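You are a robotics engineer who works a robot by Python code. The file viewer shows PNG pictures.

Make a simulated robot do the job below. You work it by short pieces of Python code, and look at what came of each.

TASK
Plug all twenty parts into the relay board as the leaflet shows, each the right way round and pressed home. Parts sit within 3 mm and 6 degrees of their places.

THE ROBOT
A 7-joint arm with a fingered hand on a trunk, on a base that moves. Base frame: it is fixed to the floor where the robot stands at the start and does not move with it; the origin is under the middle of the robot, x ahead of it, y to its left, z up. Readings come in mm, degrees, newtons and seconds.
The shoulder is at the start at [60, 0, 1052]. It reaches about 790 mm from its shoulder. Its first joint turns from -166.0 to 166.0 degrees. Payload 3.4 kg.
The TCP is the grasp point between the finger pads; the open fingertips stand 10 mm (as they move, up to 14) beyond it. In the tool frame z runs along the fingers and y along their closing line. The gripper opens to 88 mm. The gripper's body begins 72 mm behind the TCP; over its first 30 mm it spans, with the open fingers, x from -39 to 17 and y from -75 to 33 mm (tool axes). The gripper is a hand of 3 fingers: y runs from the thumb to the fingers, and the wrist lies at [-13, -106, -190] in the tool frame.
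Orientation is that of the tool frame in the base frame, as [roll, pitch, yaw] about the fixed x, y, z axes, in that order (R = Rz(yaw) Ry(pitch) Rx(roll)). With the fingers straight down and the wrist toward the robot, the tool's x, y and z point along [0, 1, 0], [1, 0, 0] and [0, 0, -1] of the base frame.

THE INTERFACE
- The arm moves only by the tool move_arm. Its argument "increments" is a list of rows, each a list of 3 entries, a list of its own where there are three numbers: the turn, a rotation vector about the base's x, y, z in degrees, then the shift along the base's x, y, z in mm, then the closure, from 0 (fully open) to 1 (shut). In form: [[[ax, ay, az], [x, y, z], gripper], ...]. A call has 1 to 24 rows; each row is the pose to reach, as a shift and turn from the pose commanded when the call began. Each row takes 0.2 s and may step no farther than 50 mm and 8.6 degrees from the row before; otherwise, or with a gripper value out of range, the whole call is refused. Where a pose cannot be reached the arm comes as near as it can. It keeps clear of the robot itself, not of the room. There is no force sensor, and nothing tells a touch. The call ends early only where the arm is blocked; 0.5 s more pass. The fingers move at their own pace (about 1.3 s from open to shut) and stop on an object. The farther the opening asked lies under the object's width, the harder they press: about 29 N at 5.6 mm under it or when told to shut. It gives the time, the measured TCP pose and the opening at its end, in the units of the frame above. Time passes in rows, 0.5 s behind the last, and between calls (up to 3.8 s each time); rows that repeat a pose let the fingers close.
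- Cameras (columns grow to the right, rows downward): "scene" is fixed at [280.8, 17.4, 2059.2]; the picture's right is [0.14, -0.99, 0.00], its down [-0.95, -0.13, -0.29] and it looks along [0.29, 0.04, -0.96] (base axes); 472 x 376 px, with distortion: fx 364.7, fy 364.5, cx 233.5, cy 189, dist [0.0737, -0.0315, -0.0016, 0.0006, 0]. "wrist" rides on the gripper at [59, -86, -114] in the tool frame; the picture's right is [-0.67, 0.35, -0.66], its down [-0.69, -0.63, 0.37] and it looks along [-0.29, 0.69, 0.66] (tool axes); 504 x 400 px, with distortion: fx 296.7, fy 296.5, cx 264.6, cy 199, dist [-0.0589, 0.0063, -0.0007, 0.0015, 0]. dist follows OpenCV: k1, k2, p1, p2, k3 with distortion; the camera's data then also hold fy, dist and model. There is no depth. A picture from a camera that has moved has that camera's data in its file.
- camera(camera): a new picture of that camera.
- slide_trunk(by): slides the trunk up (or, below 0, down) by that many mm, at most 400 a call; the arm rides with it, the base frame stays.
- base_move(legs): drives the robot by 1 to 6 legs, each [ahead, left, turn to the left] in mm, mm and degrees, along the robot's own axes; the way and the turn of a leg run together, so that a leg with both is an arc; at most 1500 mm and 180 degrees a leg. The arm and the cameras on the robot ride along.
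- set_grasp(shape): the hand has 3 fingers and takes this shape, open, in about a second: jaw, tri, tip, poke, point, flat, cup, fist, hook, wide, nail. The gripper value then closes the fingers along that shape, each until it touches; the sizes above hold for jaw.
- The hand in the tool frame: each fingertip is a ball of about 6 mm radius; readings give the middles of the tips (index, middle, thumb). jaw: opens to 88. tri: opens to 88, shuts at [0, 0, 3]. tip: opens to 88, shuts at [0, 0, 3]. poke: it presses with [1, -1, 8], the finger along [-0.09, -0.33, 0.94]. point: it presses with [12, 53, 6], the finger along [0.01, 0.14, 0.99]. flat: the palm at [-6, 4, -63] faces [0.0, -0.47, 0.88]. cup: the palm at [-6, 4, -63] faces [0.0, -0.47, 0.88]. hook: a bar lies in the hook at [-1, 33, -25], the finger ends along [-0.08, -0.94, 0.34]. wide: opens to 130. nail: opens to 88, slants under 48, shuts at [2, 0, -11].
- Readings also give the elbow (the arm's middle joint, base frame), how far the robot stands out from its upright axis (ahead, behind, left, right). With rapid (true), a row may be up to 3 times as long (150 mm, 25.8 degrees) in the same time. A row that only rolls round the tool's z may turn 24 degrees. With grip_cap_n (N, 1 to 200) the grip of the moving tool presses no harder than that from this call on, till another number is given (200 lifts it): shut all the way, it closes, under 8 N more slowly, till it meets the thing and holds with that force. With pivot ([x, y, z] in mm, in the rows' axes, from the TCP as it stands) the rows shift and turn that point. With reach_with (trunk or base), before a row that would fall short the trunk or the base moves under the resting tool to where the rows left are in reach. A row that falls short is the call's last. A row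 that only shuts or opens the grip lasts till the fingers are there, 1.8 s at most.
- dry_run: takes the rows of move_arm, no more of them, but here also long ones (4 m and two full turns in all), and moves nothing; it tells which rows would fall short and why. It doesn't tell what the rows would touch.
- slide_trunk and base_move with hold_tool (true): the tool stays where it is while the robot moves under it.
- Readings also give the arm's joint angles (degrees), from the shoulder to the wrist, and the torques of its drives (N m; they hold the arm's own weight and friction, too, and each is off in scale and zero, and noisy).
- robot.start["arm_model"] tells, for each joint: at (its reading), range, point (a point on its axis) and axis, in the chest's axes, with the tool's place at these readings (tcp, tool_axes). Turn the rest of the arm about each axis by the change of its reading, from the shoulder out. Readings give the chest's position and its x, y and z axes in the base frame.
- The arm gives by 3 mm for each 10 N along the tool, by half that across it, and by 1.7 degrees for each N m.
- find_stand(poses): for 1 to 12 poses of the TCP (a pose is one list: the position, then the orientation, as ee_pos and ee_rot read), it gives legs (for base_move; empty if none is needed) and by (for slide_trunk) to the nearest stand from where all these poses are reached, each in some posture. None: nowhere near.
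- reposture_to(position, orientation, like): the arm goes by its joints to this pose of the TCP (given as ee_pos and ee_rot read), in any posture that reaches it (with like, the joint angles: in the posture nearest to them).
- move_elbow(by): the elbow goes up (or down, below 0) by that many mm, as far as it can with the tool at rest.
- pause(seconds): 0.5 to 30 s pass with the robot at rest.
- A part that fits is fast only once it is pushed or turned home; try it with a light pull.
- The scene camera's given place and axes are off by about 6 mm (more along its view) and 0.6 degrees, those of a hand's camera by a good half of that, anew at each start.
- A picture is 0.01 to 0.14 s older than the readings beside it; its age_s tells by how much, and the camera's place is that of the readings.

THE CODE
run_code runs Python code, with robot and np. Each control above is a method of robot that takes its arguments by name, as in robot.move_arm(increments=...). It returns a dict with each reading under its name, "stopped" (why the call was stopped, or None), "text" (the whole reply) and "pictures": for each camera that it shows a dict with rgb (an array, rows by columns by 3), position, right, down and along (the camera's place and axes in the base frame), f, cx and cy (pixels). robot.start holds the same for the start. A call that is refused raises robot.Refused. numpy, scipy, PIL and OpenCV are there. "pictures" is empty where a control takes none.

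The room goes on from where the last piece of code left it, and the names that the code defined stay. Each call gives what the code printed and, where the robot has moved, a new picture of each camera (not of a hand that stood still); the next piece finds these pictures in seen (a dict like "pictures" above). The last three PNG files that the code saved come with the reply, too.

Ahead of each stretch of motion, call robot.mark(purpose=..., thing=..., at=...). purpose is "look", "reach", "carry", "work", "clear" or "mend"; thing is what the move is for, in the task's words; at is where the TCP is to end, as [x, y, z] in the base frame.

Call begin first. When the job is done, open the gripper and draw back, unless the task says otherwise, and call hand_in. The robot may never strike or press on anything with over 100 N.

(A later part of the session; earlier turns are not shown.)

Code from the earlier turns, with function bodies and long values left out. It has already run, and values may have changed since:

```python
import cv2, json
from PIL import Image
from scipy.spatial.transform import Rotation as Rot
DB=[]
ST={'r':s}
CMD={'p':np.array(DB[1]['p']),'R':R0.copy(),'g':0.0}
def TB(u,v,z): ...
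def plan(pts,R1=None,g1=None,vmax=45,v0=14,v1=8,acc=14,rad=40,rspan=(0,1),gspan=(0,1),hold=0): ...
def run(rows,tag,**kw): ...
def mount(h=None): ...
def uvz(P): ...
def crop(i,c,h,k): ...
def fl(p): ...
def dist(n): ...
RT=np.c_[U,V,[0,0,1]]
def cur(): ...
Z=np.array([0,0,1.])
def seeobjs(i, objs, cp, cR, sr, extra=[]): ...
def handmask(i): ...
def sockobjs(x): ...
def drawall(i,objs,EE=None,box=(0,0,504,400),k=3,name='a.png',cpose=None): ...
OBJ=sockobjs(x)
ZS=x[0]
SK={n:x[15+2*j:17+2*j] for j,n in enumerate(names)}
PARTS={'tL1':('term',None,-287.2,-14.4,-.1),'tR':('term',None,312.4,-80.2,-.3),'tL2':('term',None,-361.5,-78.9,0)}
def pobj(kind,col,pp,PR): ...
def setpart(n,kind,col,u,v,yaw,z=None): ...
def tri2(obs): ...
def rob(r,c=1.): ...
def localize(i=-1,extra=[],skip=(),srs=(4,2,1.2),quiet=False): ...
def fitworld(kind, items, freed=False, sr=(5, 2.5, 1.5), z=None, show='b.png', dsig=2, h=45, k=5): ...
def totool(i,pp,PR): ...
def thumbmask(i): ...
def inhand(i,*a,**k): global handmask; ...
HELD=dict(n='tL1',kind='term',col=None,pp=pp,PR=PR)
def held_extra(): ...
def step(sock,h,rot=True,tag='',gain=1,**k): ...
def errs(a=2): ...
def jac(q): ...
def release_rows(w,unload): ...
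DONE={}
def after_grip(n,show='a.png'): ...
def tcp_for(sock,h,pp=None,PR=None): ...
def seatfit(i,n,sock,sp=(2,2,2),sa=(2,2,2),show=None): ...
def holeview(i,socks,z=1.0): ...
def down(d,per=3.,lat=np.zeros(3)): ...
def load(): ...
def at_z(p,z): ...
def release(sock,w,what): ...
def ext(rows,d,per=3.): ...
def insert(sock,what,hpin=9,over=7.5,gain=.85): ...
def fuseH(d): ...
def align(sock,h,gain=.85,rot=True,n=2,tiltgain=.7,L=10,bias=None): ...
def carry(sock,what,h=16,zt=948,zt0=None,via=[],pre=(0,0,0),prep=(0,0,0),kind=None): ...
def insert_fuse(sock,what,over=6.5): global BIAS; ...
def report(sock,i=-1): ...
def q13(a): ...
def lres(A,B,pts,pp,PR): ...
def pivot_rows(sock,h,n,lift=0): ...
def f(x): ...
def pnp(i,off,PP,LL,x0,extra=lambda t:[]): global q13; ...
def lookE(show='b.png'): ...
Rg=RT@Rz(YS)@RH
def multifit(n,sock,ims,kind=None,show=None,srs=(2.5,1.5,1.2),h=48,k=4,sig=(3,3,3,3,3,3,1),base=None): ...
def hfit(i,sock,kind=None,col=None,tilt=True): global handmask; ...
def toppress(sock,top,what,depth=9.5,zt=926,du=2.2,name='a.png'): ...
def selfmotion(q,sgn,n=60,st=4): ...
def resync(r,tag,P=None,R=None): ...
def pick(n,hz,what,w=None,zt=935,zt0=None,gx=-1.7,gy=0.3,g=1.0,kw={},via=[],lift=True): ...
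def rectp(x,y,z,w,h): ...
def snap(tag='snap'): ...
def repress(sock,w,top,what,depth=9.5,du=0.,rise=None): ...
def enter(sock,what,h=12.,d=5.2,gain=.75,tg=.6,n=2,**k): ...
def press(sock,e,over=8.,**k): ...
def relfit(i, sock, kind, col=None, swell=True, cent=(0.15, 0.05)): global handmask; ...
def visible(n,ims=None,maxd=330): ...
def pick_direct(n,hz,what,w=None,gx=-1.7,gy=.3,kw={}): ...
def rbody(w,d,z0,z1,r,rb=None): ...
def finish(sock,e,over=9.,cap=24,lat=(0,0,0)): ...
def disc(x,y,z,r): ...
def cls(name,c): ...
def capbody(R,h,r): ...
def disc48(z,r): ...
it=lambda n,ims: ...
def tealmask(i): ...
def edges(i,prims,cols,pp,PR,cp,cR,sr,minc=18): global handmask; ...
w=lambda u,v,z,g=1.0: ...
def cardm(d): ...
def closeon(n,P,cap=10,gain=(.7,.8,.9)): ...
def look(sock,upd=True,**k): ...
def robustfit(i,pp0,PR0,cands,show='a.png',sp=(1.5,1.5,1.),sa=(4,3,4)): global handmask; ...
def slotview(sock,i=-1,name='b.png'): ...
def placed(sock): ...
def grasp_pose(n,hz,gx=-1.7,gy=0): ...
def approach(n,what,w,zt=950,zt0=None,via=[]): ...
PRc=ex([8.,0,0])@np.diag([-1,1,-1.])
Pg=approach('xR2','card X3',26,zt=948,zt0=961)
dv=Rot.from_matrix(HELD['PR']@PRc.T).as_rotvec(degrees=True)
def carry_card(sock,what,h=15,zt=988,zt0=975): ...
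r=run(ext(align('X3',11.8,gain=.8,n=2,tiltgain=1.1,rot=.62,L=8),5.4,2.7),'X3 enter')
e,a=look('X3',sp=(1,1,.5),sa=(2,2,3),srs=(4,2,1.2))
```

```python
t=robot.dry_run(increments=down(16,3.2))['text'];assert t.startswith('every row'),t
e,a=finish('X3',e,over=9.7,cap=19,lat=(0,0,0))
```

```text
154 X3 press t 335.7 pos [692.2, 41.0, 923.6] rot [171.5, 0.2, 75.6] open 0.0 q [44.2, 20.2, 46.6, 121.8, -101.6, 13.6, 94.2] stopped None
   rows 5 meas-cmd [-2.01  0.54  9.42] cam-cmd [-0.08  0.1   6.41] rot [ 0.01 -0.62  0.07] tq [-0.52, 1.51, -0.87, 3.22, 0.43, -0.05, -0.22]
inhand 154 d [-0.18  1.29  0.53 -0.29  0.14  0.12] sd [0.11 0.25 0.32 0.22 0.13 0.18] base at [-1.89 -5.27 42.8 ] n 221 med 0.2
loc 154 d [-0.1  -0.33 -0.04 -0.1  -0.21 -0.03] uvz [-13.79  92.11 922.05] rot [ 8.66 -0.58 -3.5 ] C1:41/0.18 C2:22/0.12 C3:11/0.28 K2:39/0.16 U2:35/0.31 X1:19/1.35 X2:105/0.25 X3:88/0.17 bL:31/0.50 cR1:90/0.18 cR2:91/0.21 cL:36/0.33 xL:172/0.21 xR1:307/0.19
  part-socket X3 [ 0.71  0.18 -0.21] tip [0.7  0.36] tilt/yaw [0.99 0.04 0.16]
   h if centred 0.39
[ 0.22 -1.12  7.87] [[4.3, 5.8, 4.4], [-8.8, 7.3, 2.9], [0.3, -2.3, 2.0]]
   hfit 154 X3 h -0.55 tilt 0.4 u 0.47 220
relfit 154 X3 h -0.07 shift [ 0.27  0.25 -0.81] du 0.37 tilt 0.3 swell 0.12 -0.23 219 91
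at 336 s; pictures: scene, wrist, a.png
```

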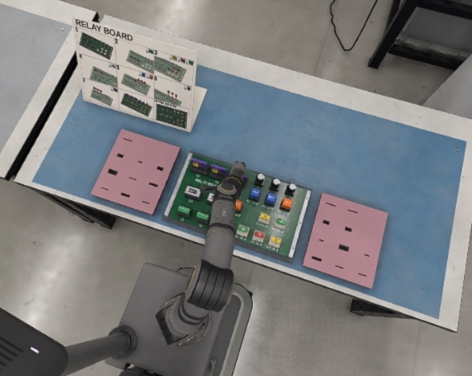

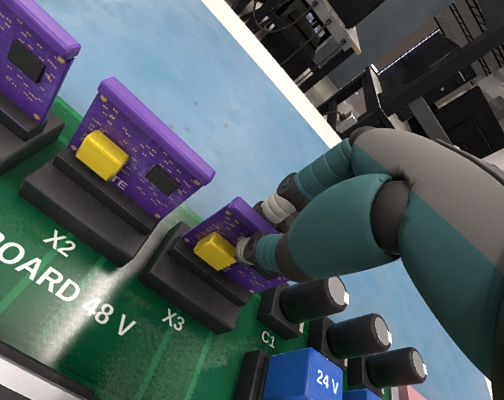

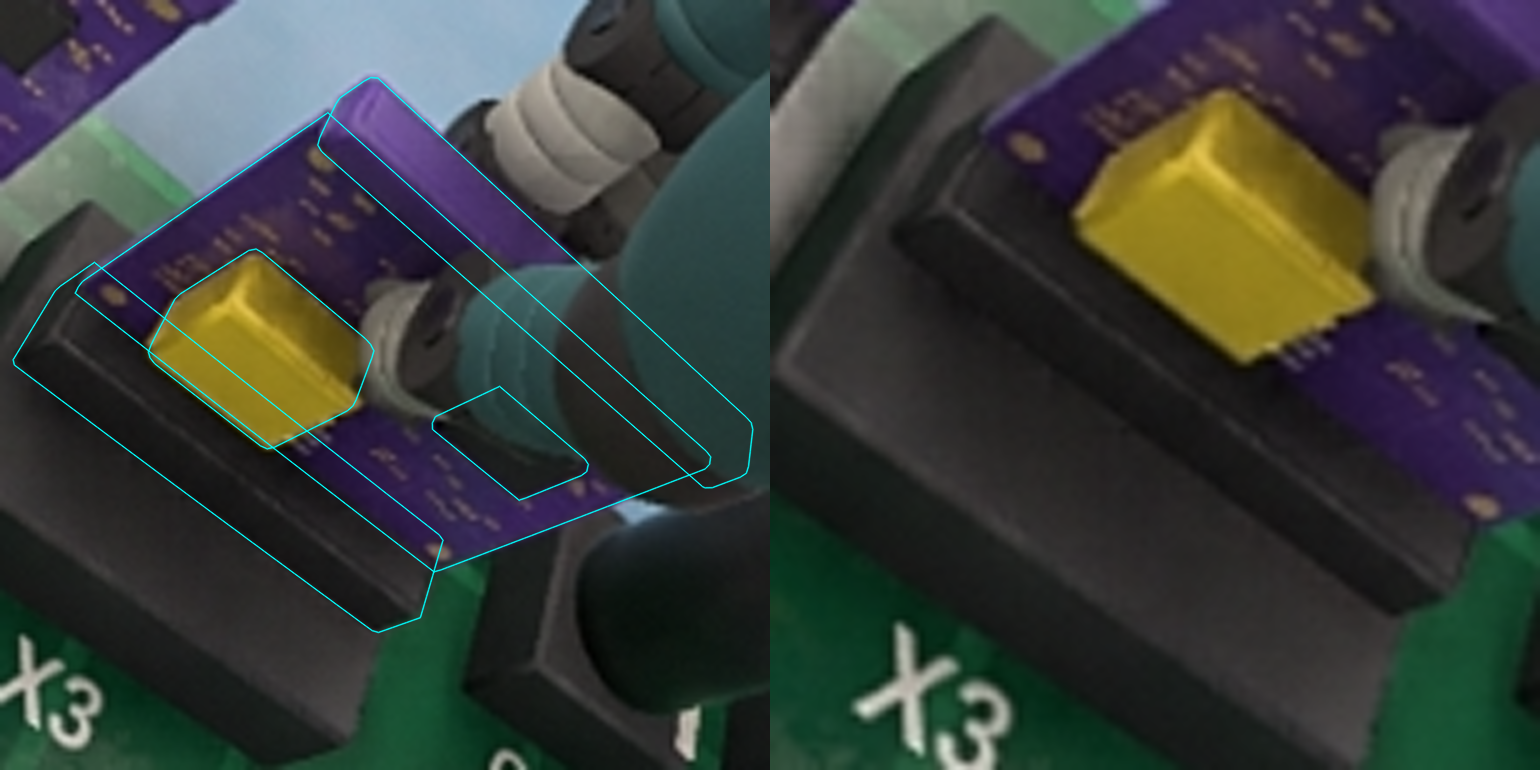

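```python
hm=handmask(150);cpm,cRm=mount()
pts=np.array([TB(SK[s][0]+a,SK[s][1]+b,z) for s in SK for a in(-25,25) for b in(-15,15) for z in(ZS,ZS+(56 if s[0]=='X' else 25))])
res=[]
for u in range(100,381,40):
  for v in range(-60,141,40):
    for z in (1000,1040,1080,1120):
        p=TB(u,v,z);c=p+Rg@cpm;Q=(pts-c)@(Rg@cRm);n=Q[:,:2]/Q[:,2:];ok=(Q[:,2]>0)&(np.abs(n).max(1)<1.1);uv=dist(n).astype(int)
        ok&=(uv[:,0]>2)&(uv[:,0]<501)&(uv[:,1]>2)&(uv[:,1]<397);ok[ok]&=hm[uv[ok,1],uv[ok,0]]==0;res.append((round(ok.mean(),2),u,v,z))
res.sort(reverse=True);print(res[:25])
```

```text
code188:7: RuntimeWarning: invalid value encountered in cast
  p=TB(u,v,z);c=p+Rg@cpm;Q=(pts-c)@(Rg@cRm);n=Q[:,:2]/Q[:,2:];ok=(Q[:,2]>0)&(np.abs(n).max(1)<1.1);uv=dist(n).astype(int)
[(np.float64(0.79), 100, -60, 1120), (np.float64(0.77), 100, -60, 1080), (np.float64(0.75), 140, -60, 1120), (np.float64(0.72), 140, -60, 1080), (np.float64(0.71), 100, -20, 1120), (np.float64(0.71), 100, -20, 1080), (np.float64(0.7), 140, -60, 1040), (np.float64(0.69), 100, -60, 1040), (np.float64(0.66), 180, -60, 1120), (np.float64(0.66), 140, -20, 1120), (np.float64(0.66), 100, -20, 1040), (np.float64(0.65), 180, -60, 1080), (np.float64(0.64), 140, -20, 1080), (np.float64(0.63), 140, -60, 1000), (np.float64(0.62), 180, -60, 1040), (np.float64(0.62), 140, -20, 1040), (np.float64(0.62), 100, -60, 1000), (np.float64(0.61), 180, -60, 1000), (np.float64(0.57), 220, -60, 1120), (np.float64(0.57), 220, -60, 1080), (np.float64(0.57), 180, -20, 1120), (np.float64(0.57), 180, -20, 1080), (np.float64(0.57), 180, -20, 1040), (np.float64(0.57), 100, -20, 1000), (np.float64(0.56), 220, -60, 1040)]
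at 336 s; pictures: none, as the robot has not moved
```

```python
release('X3',26,'card X3')
G=TB(110,-60,1070);robot.mark(purpose='clear',thing='relay board',at=fl(G))
rows=plan([at_z(CMD['p'],985),G],Rg,0.,v0=10,acc=12,v1=6,rad=[25],rspan=(.3,.9),gspan=(.4,1))
t=robot.dry_run(increments=rows)['text'];assert t.startswith('every row'),t
r=run(rows,'drawn back');EE=localize(-1,srs=(5,3,2,1.2));i=len(DB)-1
drawall(i,{DONE[s]:OBJ[DONE[s]] for s in DONE},None,k=3,name='a.png')
Image.fromarray(cv2.resize(DB[-1]['w']['rgb'],None,fx=3,fy=3,interpolation=cv2.INTER_CUBIC)).save('b.png');print(len(DONE),DONE)
```

```text
155 release X3 t 337.4 pos [694.3, 38.5, 924.4] rot [171.8, 0.3, 75.6] open 26.4 q [43.9, 19.7, 46.1, 121.5, -97.8, 13.3, 90.7] stopped None
   rows 3 meas-cmd [ 0.09 -1.96  1.65] cam-cmd [-0.45 -1.95 -0.27] rot [-0.01 -0.3   0.07] tq [0.16, -6.04, 1.52, -4.34, -0.11, 0.02, 0.04]
156 drawn back t 340.7 pos [521.1, -52.7, 1070.3] rot [179.7, -0.1, 79.2] open 87.3 q [131.8, 48.7, 125.8, 124.8, -42.4, 52.1, 8.3] stopped None
   rows 9 meas-cmd [0.48 0.25 0.3 ] cam-cmd [-0.18 -0.72 -0.36] rot [ 0.04 -0.31 -0.08] tq [-0.23, -3.1, 3.45, -4.36, 0.03, -0.48, 0.05]
loc 156 d [-0.16  0.74  0.09 -0.02 -0.04  0.08] uvz [ 109.51  -60.1  1070.06] rot [0.34 0.1  0.14] C1:15/0.20 C2:18/0.12 C3:19/0.15 F1:104/0.21 F2:77/0.20 F3:65/0.19 F4:31/0.39 F5:45/0.16 J3:40/0.50 K1:42/0.17 K2:19/0.09 K3:29/0.13 K4:34/0.16 U2:55/0.25 X1:48/0.11 X2:73/0.14 X3:62/0.20 gL1:8/0.24 rR:10/0.41 dR:55/0.43 oL:50/0.16 bL:10/0.72 bR:19/0.28 oR:26/0.17 cR1:42/0.12 cR2:47/0.08 cL:42/0.15 xL:72/0.23 xR1:116/0.25 xR2:101/0.30
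20 {'J1': 'tL1', 'J2': 'tL2', 'J3': 'tR', 'F1': 'gL2', 'F5': 'gL1', 'F2': 'rR', 'F3': 'yR', 'F4': 'yL', 'U1': 'dL', 'U2': 'dR', 'K1': 'oL', 'K2': 'bL', 'K3': 'bR', 'K4': 'oR', 'C2': 'cR1', 'C3': 'cR2', 'C1': 'cL', 'X1': 'xL', 'X2': 'xR1', 'X3': 'xR2'}
at 341 s; pictures: scene, wrist, a.png, b.png
```

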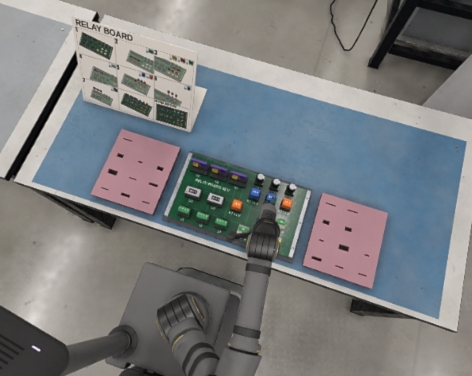

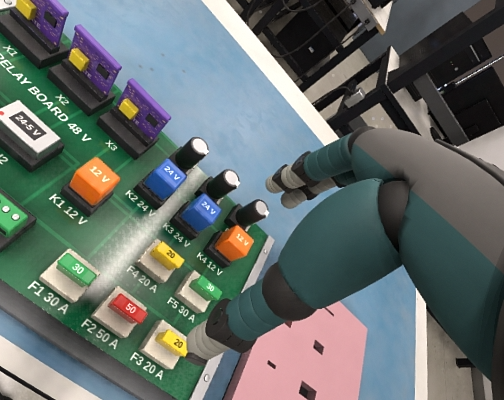

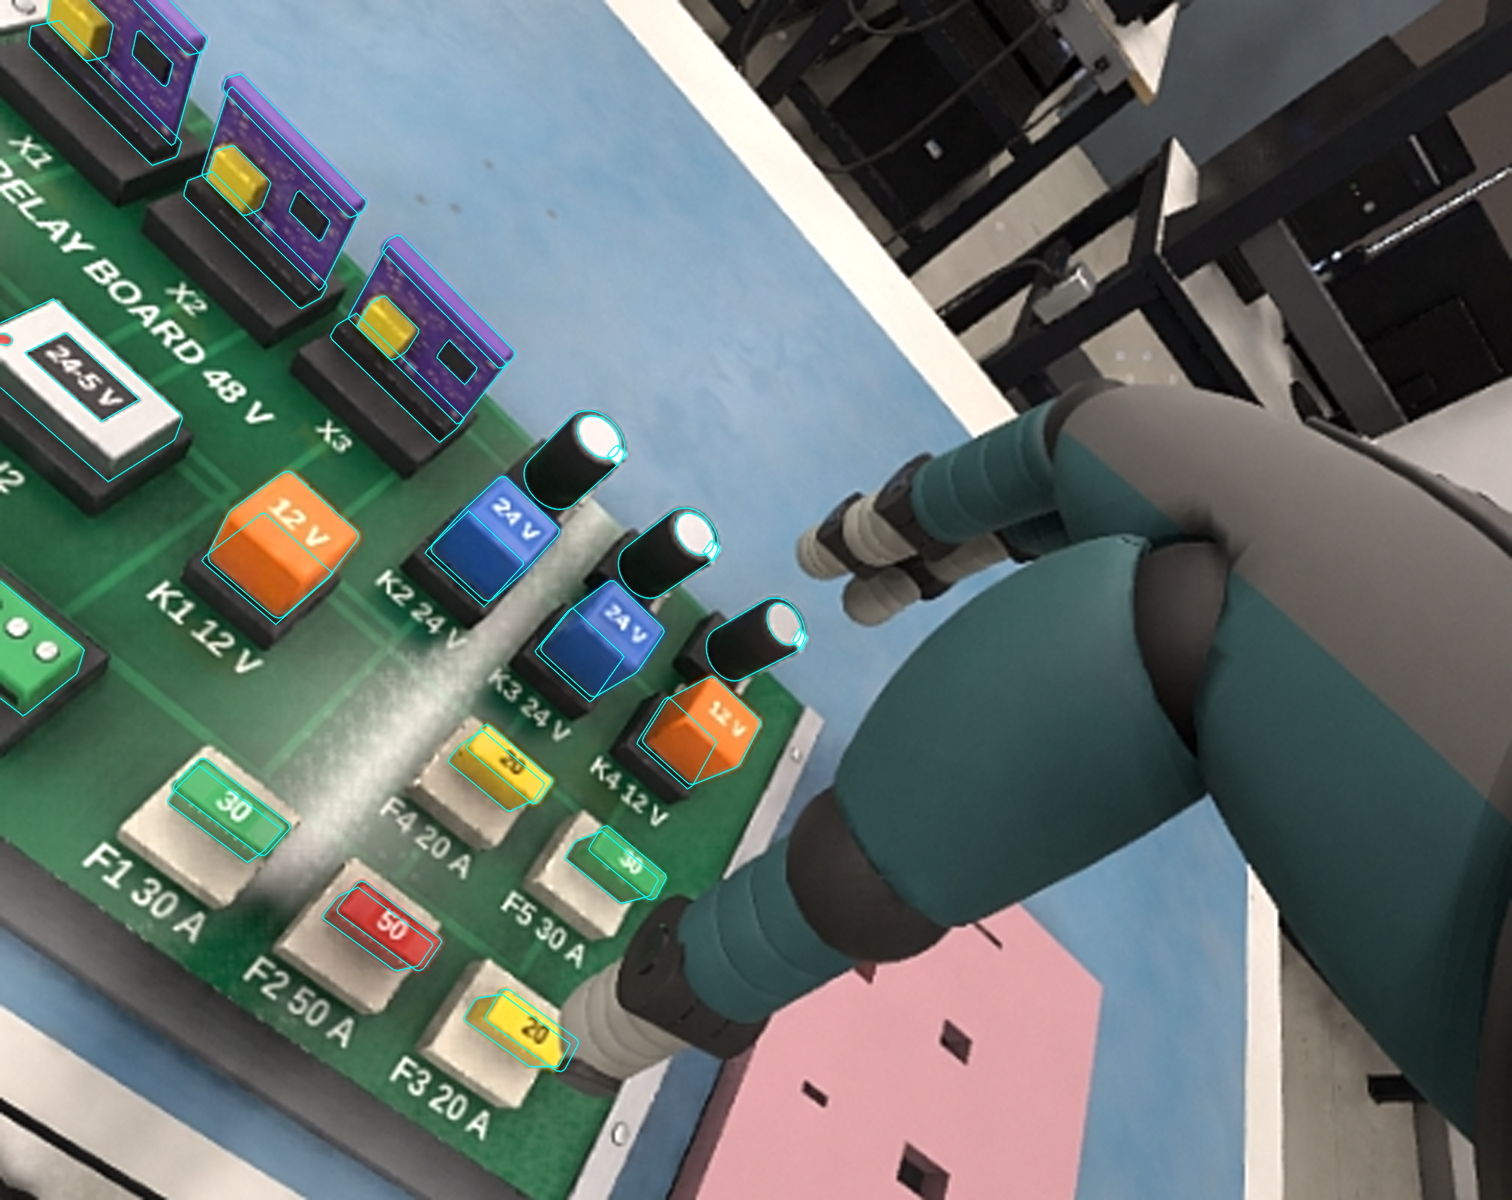

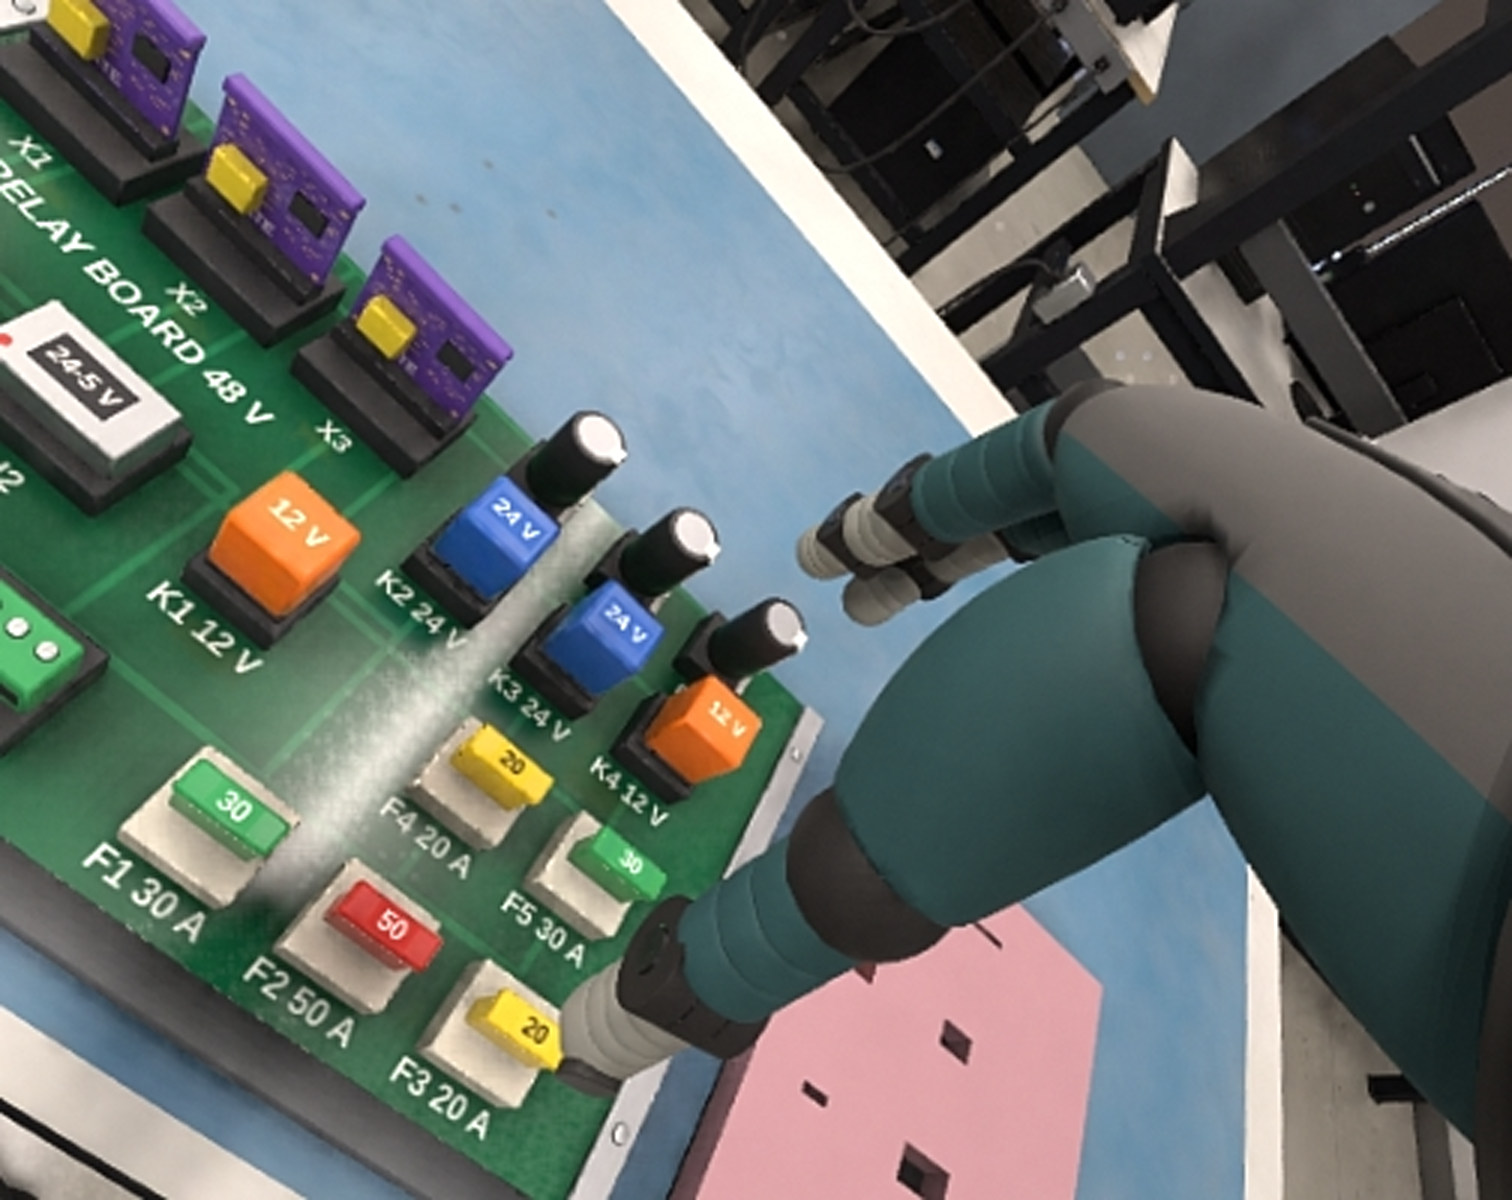

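```python
views={'J1':[73,74,76,79,81,82],'J2':[81,82,83,84,89,90,92],'J3':[89,90,91,93,94,156],'F1':[89,90,156],'F2':[156],'F3':[156],'F4':[89,90,103,104,109,110,156],'F5':[109,110,111,156],
'U1':[81,82,83,84,89,90],'U2':[89,90,91,93,156],'K1':[97,98,99,100,156],'K2':[103,104,106,109,114,156],'K3':[109,110,111,114,121,156],'K4':[121,122,123,125,156],
'C1':[145,146,147,148,152,156],'C2':[121,123,125,134,152,156],'C3':[127,131,134,152,156],'X1':[145,146,147,148,156],'X2':[152,153,154,156],'X3':[156]}
for s,ims in views.items():
    try: multifit(DONE[s],s,ims,kind='fuse2' if s[0]=='F' else None,sig=(.5,.5,3,3,3,3,.3))
    except Exception as ex_: print(s,'fail',ex_)
def rotcrop(i,c,h,k,ang):
    im=crop(i,c,h,k)[0];M=cv2.getRotationMatrix2D((h*k,h*k),ang,1);return cv2.warpAffine(im,M,im.shape[:2])
Image.fromarray(np.hstack([rotcrop(88,(307,72),80,5,50),rotcrop(137,(160,40),80,5,50)])).save('a.png')
```

```text
tL1 J1 offset [ 0.07  0.   -0.18] rot [-1.2   2.23  0.14] swell -0.06 sd [0.05 0.07 0.17 0.22 0.36 0.1 ] {73: 132, 74: 106, 76: 108, 79: 125, 81: 32, 82: 35}
tL2 J2 offset [-0.42  0.16  0.58] rot [0.35 1.84 0.45] swell -0.12 sd [0.1  0.08 0.38 0.17 0.3  0.09] {81: 176, 82: 192, 83: 179, 84: 185}
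tR J3 offset [-0.48 -0.27  0.49] rot [-0.62  0.79  0.08] swell 0.34 sd [0.05 0.04 0.27 0.14 0.25 0.06] {89: 199, 90: 201, 91: 195, 93: 211, 94: 207, 156: 39}
gL2 F1 offset [-0.06 -0.08  0.45] rot [-0.37  0.86  0.38] swell 0.21 sd [0.43 0.42 1.69 1.06 1.23 0.8 ] {156: 48}
rR F2 offset [-0.03 -0.09 -0.28] rot [-0.96  0.78  0.23] swell 0.11 sd [0.32 0.37 1.41 0.78 1.11 0.7 ] {156: 63}
yR F3 offset [ 0.16 -0.27 -0.29] rot [-1.49 -0.34 -0.34] swell 0.09 sd [0.4  0.31 1.28 1.06 1.6  0.97] {156: 45}
yL F4 offset [ 0.07 -0.03  0.24] rot [ 0.15 -0.6  -0.16] swell 0.25 sd [0.09 0.03 0.09 0.12 0.26 0.1 ] {89: 96, 90: 94, 103: 99, 104: 109, 109: 139, 110: 157, 156: 57}
gL1 F5 offset [ 0.09  0.27 -0.03] rot [ 0.8  -0.02  0.1 ] swell 0.05 sd [0.14 0.07 0.38 0.21 0.32 0.14] {109: 105, 110: 100, 111: 105, 156: 47}
dL U1 offset [0.09 0.29 0.  ] rot [ 0.94 -0.7  -0.53] swell -0.00 sd [0.05 0.1  0.14 0.21 0.2  0.15] {81: 232, 82: 175, 83: 189, 84: 284, 89: 54, 90: 58}
dR U2 offset [-0.56  1.7  -1.85] rot [ 1.78 -0.49 -0.3 ] swell -0.01 sd [0.06 0.11 0.21 0.3  0.21 0.14] {89: 179, 90: 163, 91: 198, 93: 254, 156: 90}
oL K1 offset [-0.2  -0.37 -0.38] rot [-1.3   0.6   0.14] swell -0.25 sd [0.08 0.1  0.3  0.18 0.14 0.09] {97: 165, 98: 171, 99: 179, 100: 181, 156: 73}
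bL K2 offset [0.07 0.67 0.41] rot [1.57 0.18 0.44] swell 0.37 sd [0.07 0.09 0.11 0.17 0.13 0.13] {103: 143, 104: 142, 106: 150, 109: 170, 114: 135, 156: 71}
bR K3 offset [ 0.3   0.75 -0.45] rot [ 0.91 -0.08 -0.44] swell 0.20 sd [0.09 0.11 0.11 0.19 0.17 0.15] {109: 153, 110: 143, 111: 155, 114: 107, 121: 153, 156: 55}
oR K4 offset [0.26 0.32 0.07] rot [ 0.28 -0.21  0.03] swell 0.16 sd [0.13 0.13 0.27 0.2  0.23 0.18] {121: 88, 122: 103, 123: 107, 125: 107, 156: 59}
cL C1 offset [0.3  0.3  1.07] rot [ 0.39 -0.06  0.21] swell 0.06 sd [0.13 0.11 0.09 0.16 0.24 0.85] {145: 119, 146: 108, 147: 113, 148: 103, 152: 98, 156: 69}
cR1 C2 offset [-0.04  0.33  1.03] rot [ 0.55 -0.03 -0.43] swell 0.04 sd [0.05 0.05 0.06 0.09 0.09 0.41] {121: 184, 123: 197, 125: 188, 134: 158, 152: 155, 156: 68}
cR2 C3 offset [ 0.02 -0.05  1.06] rot [ 0.26  0.05 -0.01] swell 0.12 sd [0.16 0.09 0.11 0.14 0.19 0.7 ] {127: 171, 131: 151, 134: 184, 152: 123, 156: 70}
xL X1 offset [ 0.58 -0.09  0.45] rot [-0.24 -0.12 -0.23] swell -0.18 sd [0.03 0.06 0.08 0.05 0.06 0.07] {145: 422, 146: 431, 147: 447, 148: 473, 156: 150}
xR1 X2 offset [ 0.57 -0.09  0.33] rot [-0.29 -0.13 -0.18] swell -0.13 sd [0.04 0.08 0.09 0.06 0.06 0.08] {152: 414, 153: 445, 154: 466, 156: 178}
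xR2 X3 offset [ 0.   -0.12  0.18] rot [-0.31  0.09  0.19] swell -0.08 sd [0.24 0.45 0.57 0.42 0.4  0.5 ] {156: 168}
at 341 s; pictures: a.png
```

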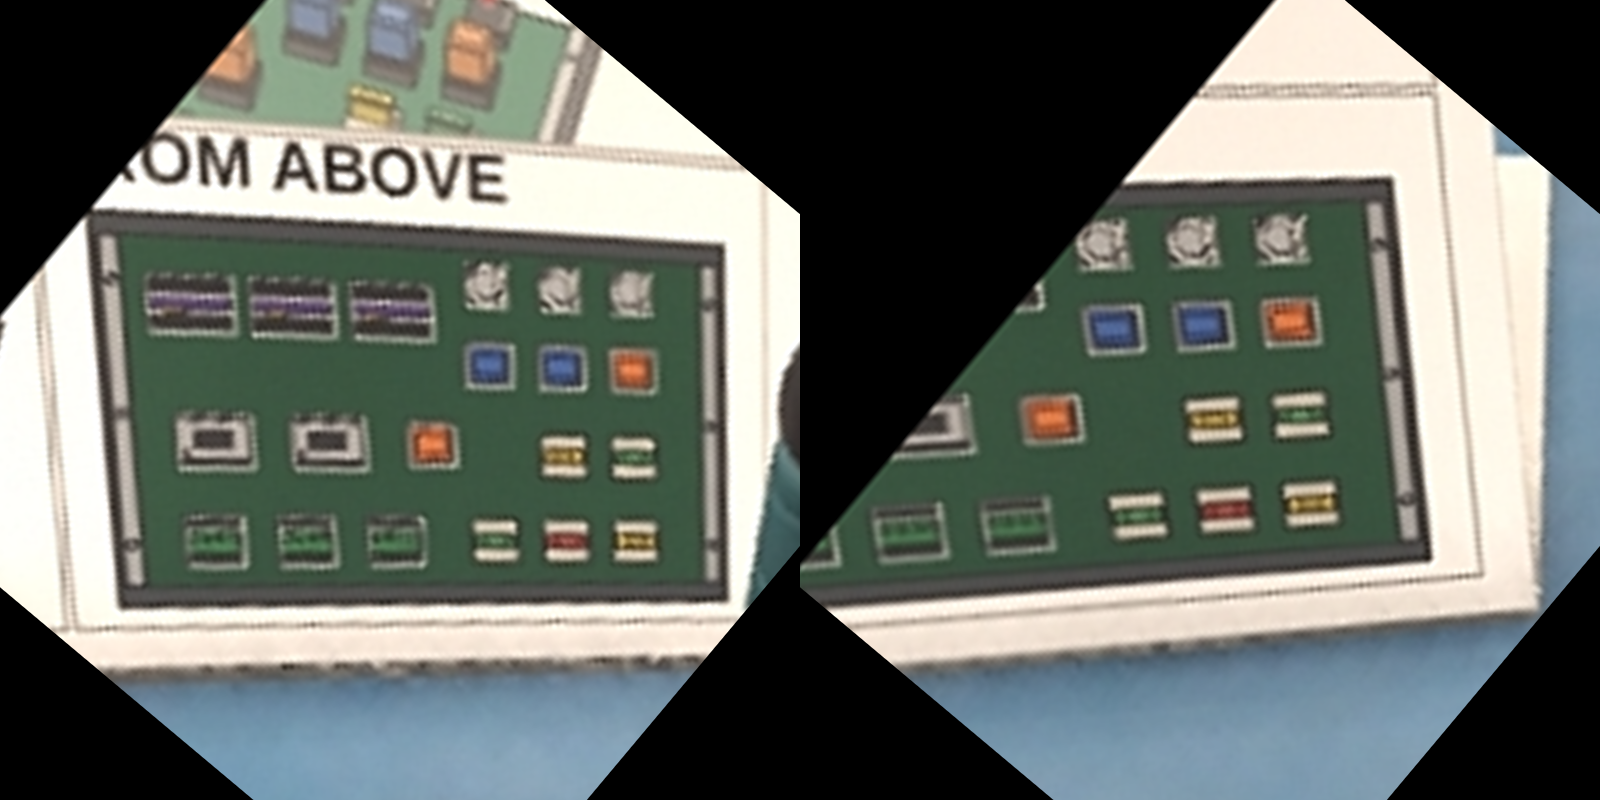

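```python
for i in (89,93,156): relfit(i,'U2','dc2')
for s,i in (('J1',76),('J2',81),('J2',84),('J3',90),('J3',93)): relfit(i,s,PARTS[DONE[s]][0],PARTS[DONE[s]][1])
print(ST['r']['opening'],uvz(cur()[0]))
```

```text
relfit 89 U2 h 0.45 shift [ 0.21 -0.29  0.12] du 0.01 tilt -0.5 swell -0.01 0.06 203 105
relfit 93 U2 h 0.39 shift [ 0.19 -0.3   0.2 ] du -0.06 tilt -0.2 swell -0.03 0.06 277 117
relfit 156 U2 h 0.61 shift [ 0.59  0.04 -0.03] du 0.13 tilt 0.2 swell -0.05 0.05 97 54
relfit 76 J1 h 0.74 shift [0.06 0.25 0.  ] du -0.05 tilt 0.6 swell -0.04 0.03 110 54
relfit 81 J2 h 0.45 shift [-0.31  0.11 -0.19] du -0.06 tilt 1.4 swell -0.06 -0.01 183 61
relfit 84 J2 h 0.39 shift [ 0.05  0.12 -0.23] du -0.11 tilt 1.0 swell -0.05 -0.03 189 77
relfit 90 J3 h 0.53 shift [-0.53  0.11 -0.07] du -0.00 tilt 1.1 swell -0.25 0.24 198 130
relfit 93 J3 h 1.03 shift [-0.47 -0.23  0.96] du -0.11 tilt -0.6 swell 0.06 0.14 205 97
87.3 [ 109.51  -60.1  1070.06]
at 341 s; pictures: none, as the robot has not moved
```

Request:
hand_in()

```text
Handed in.
```

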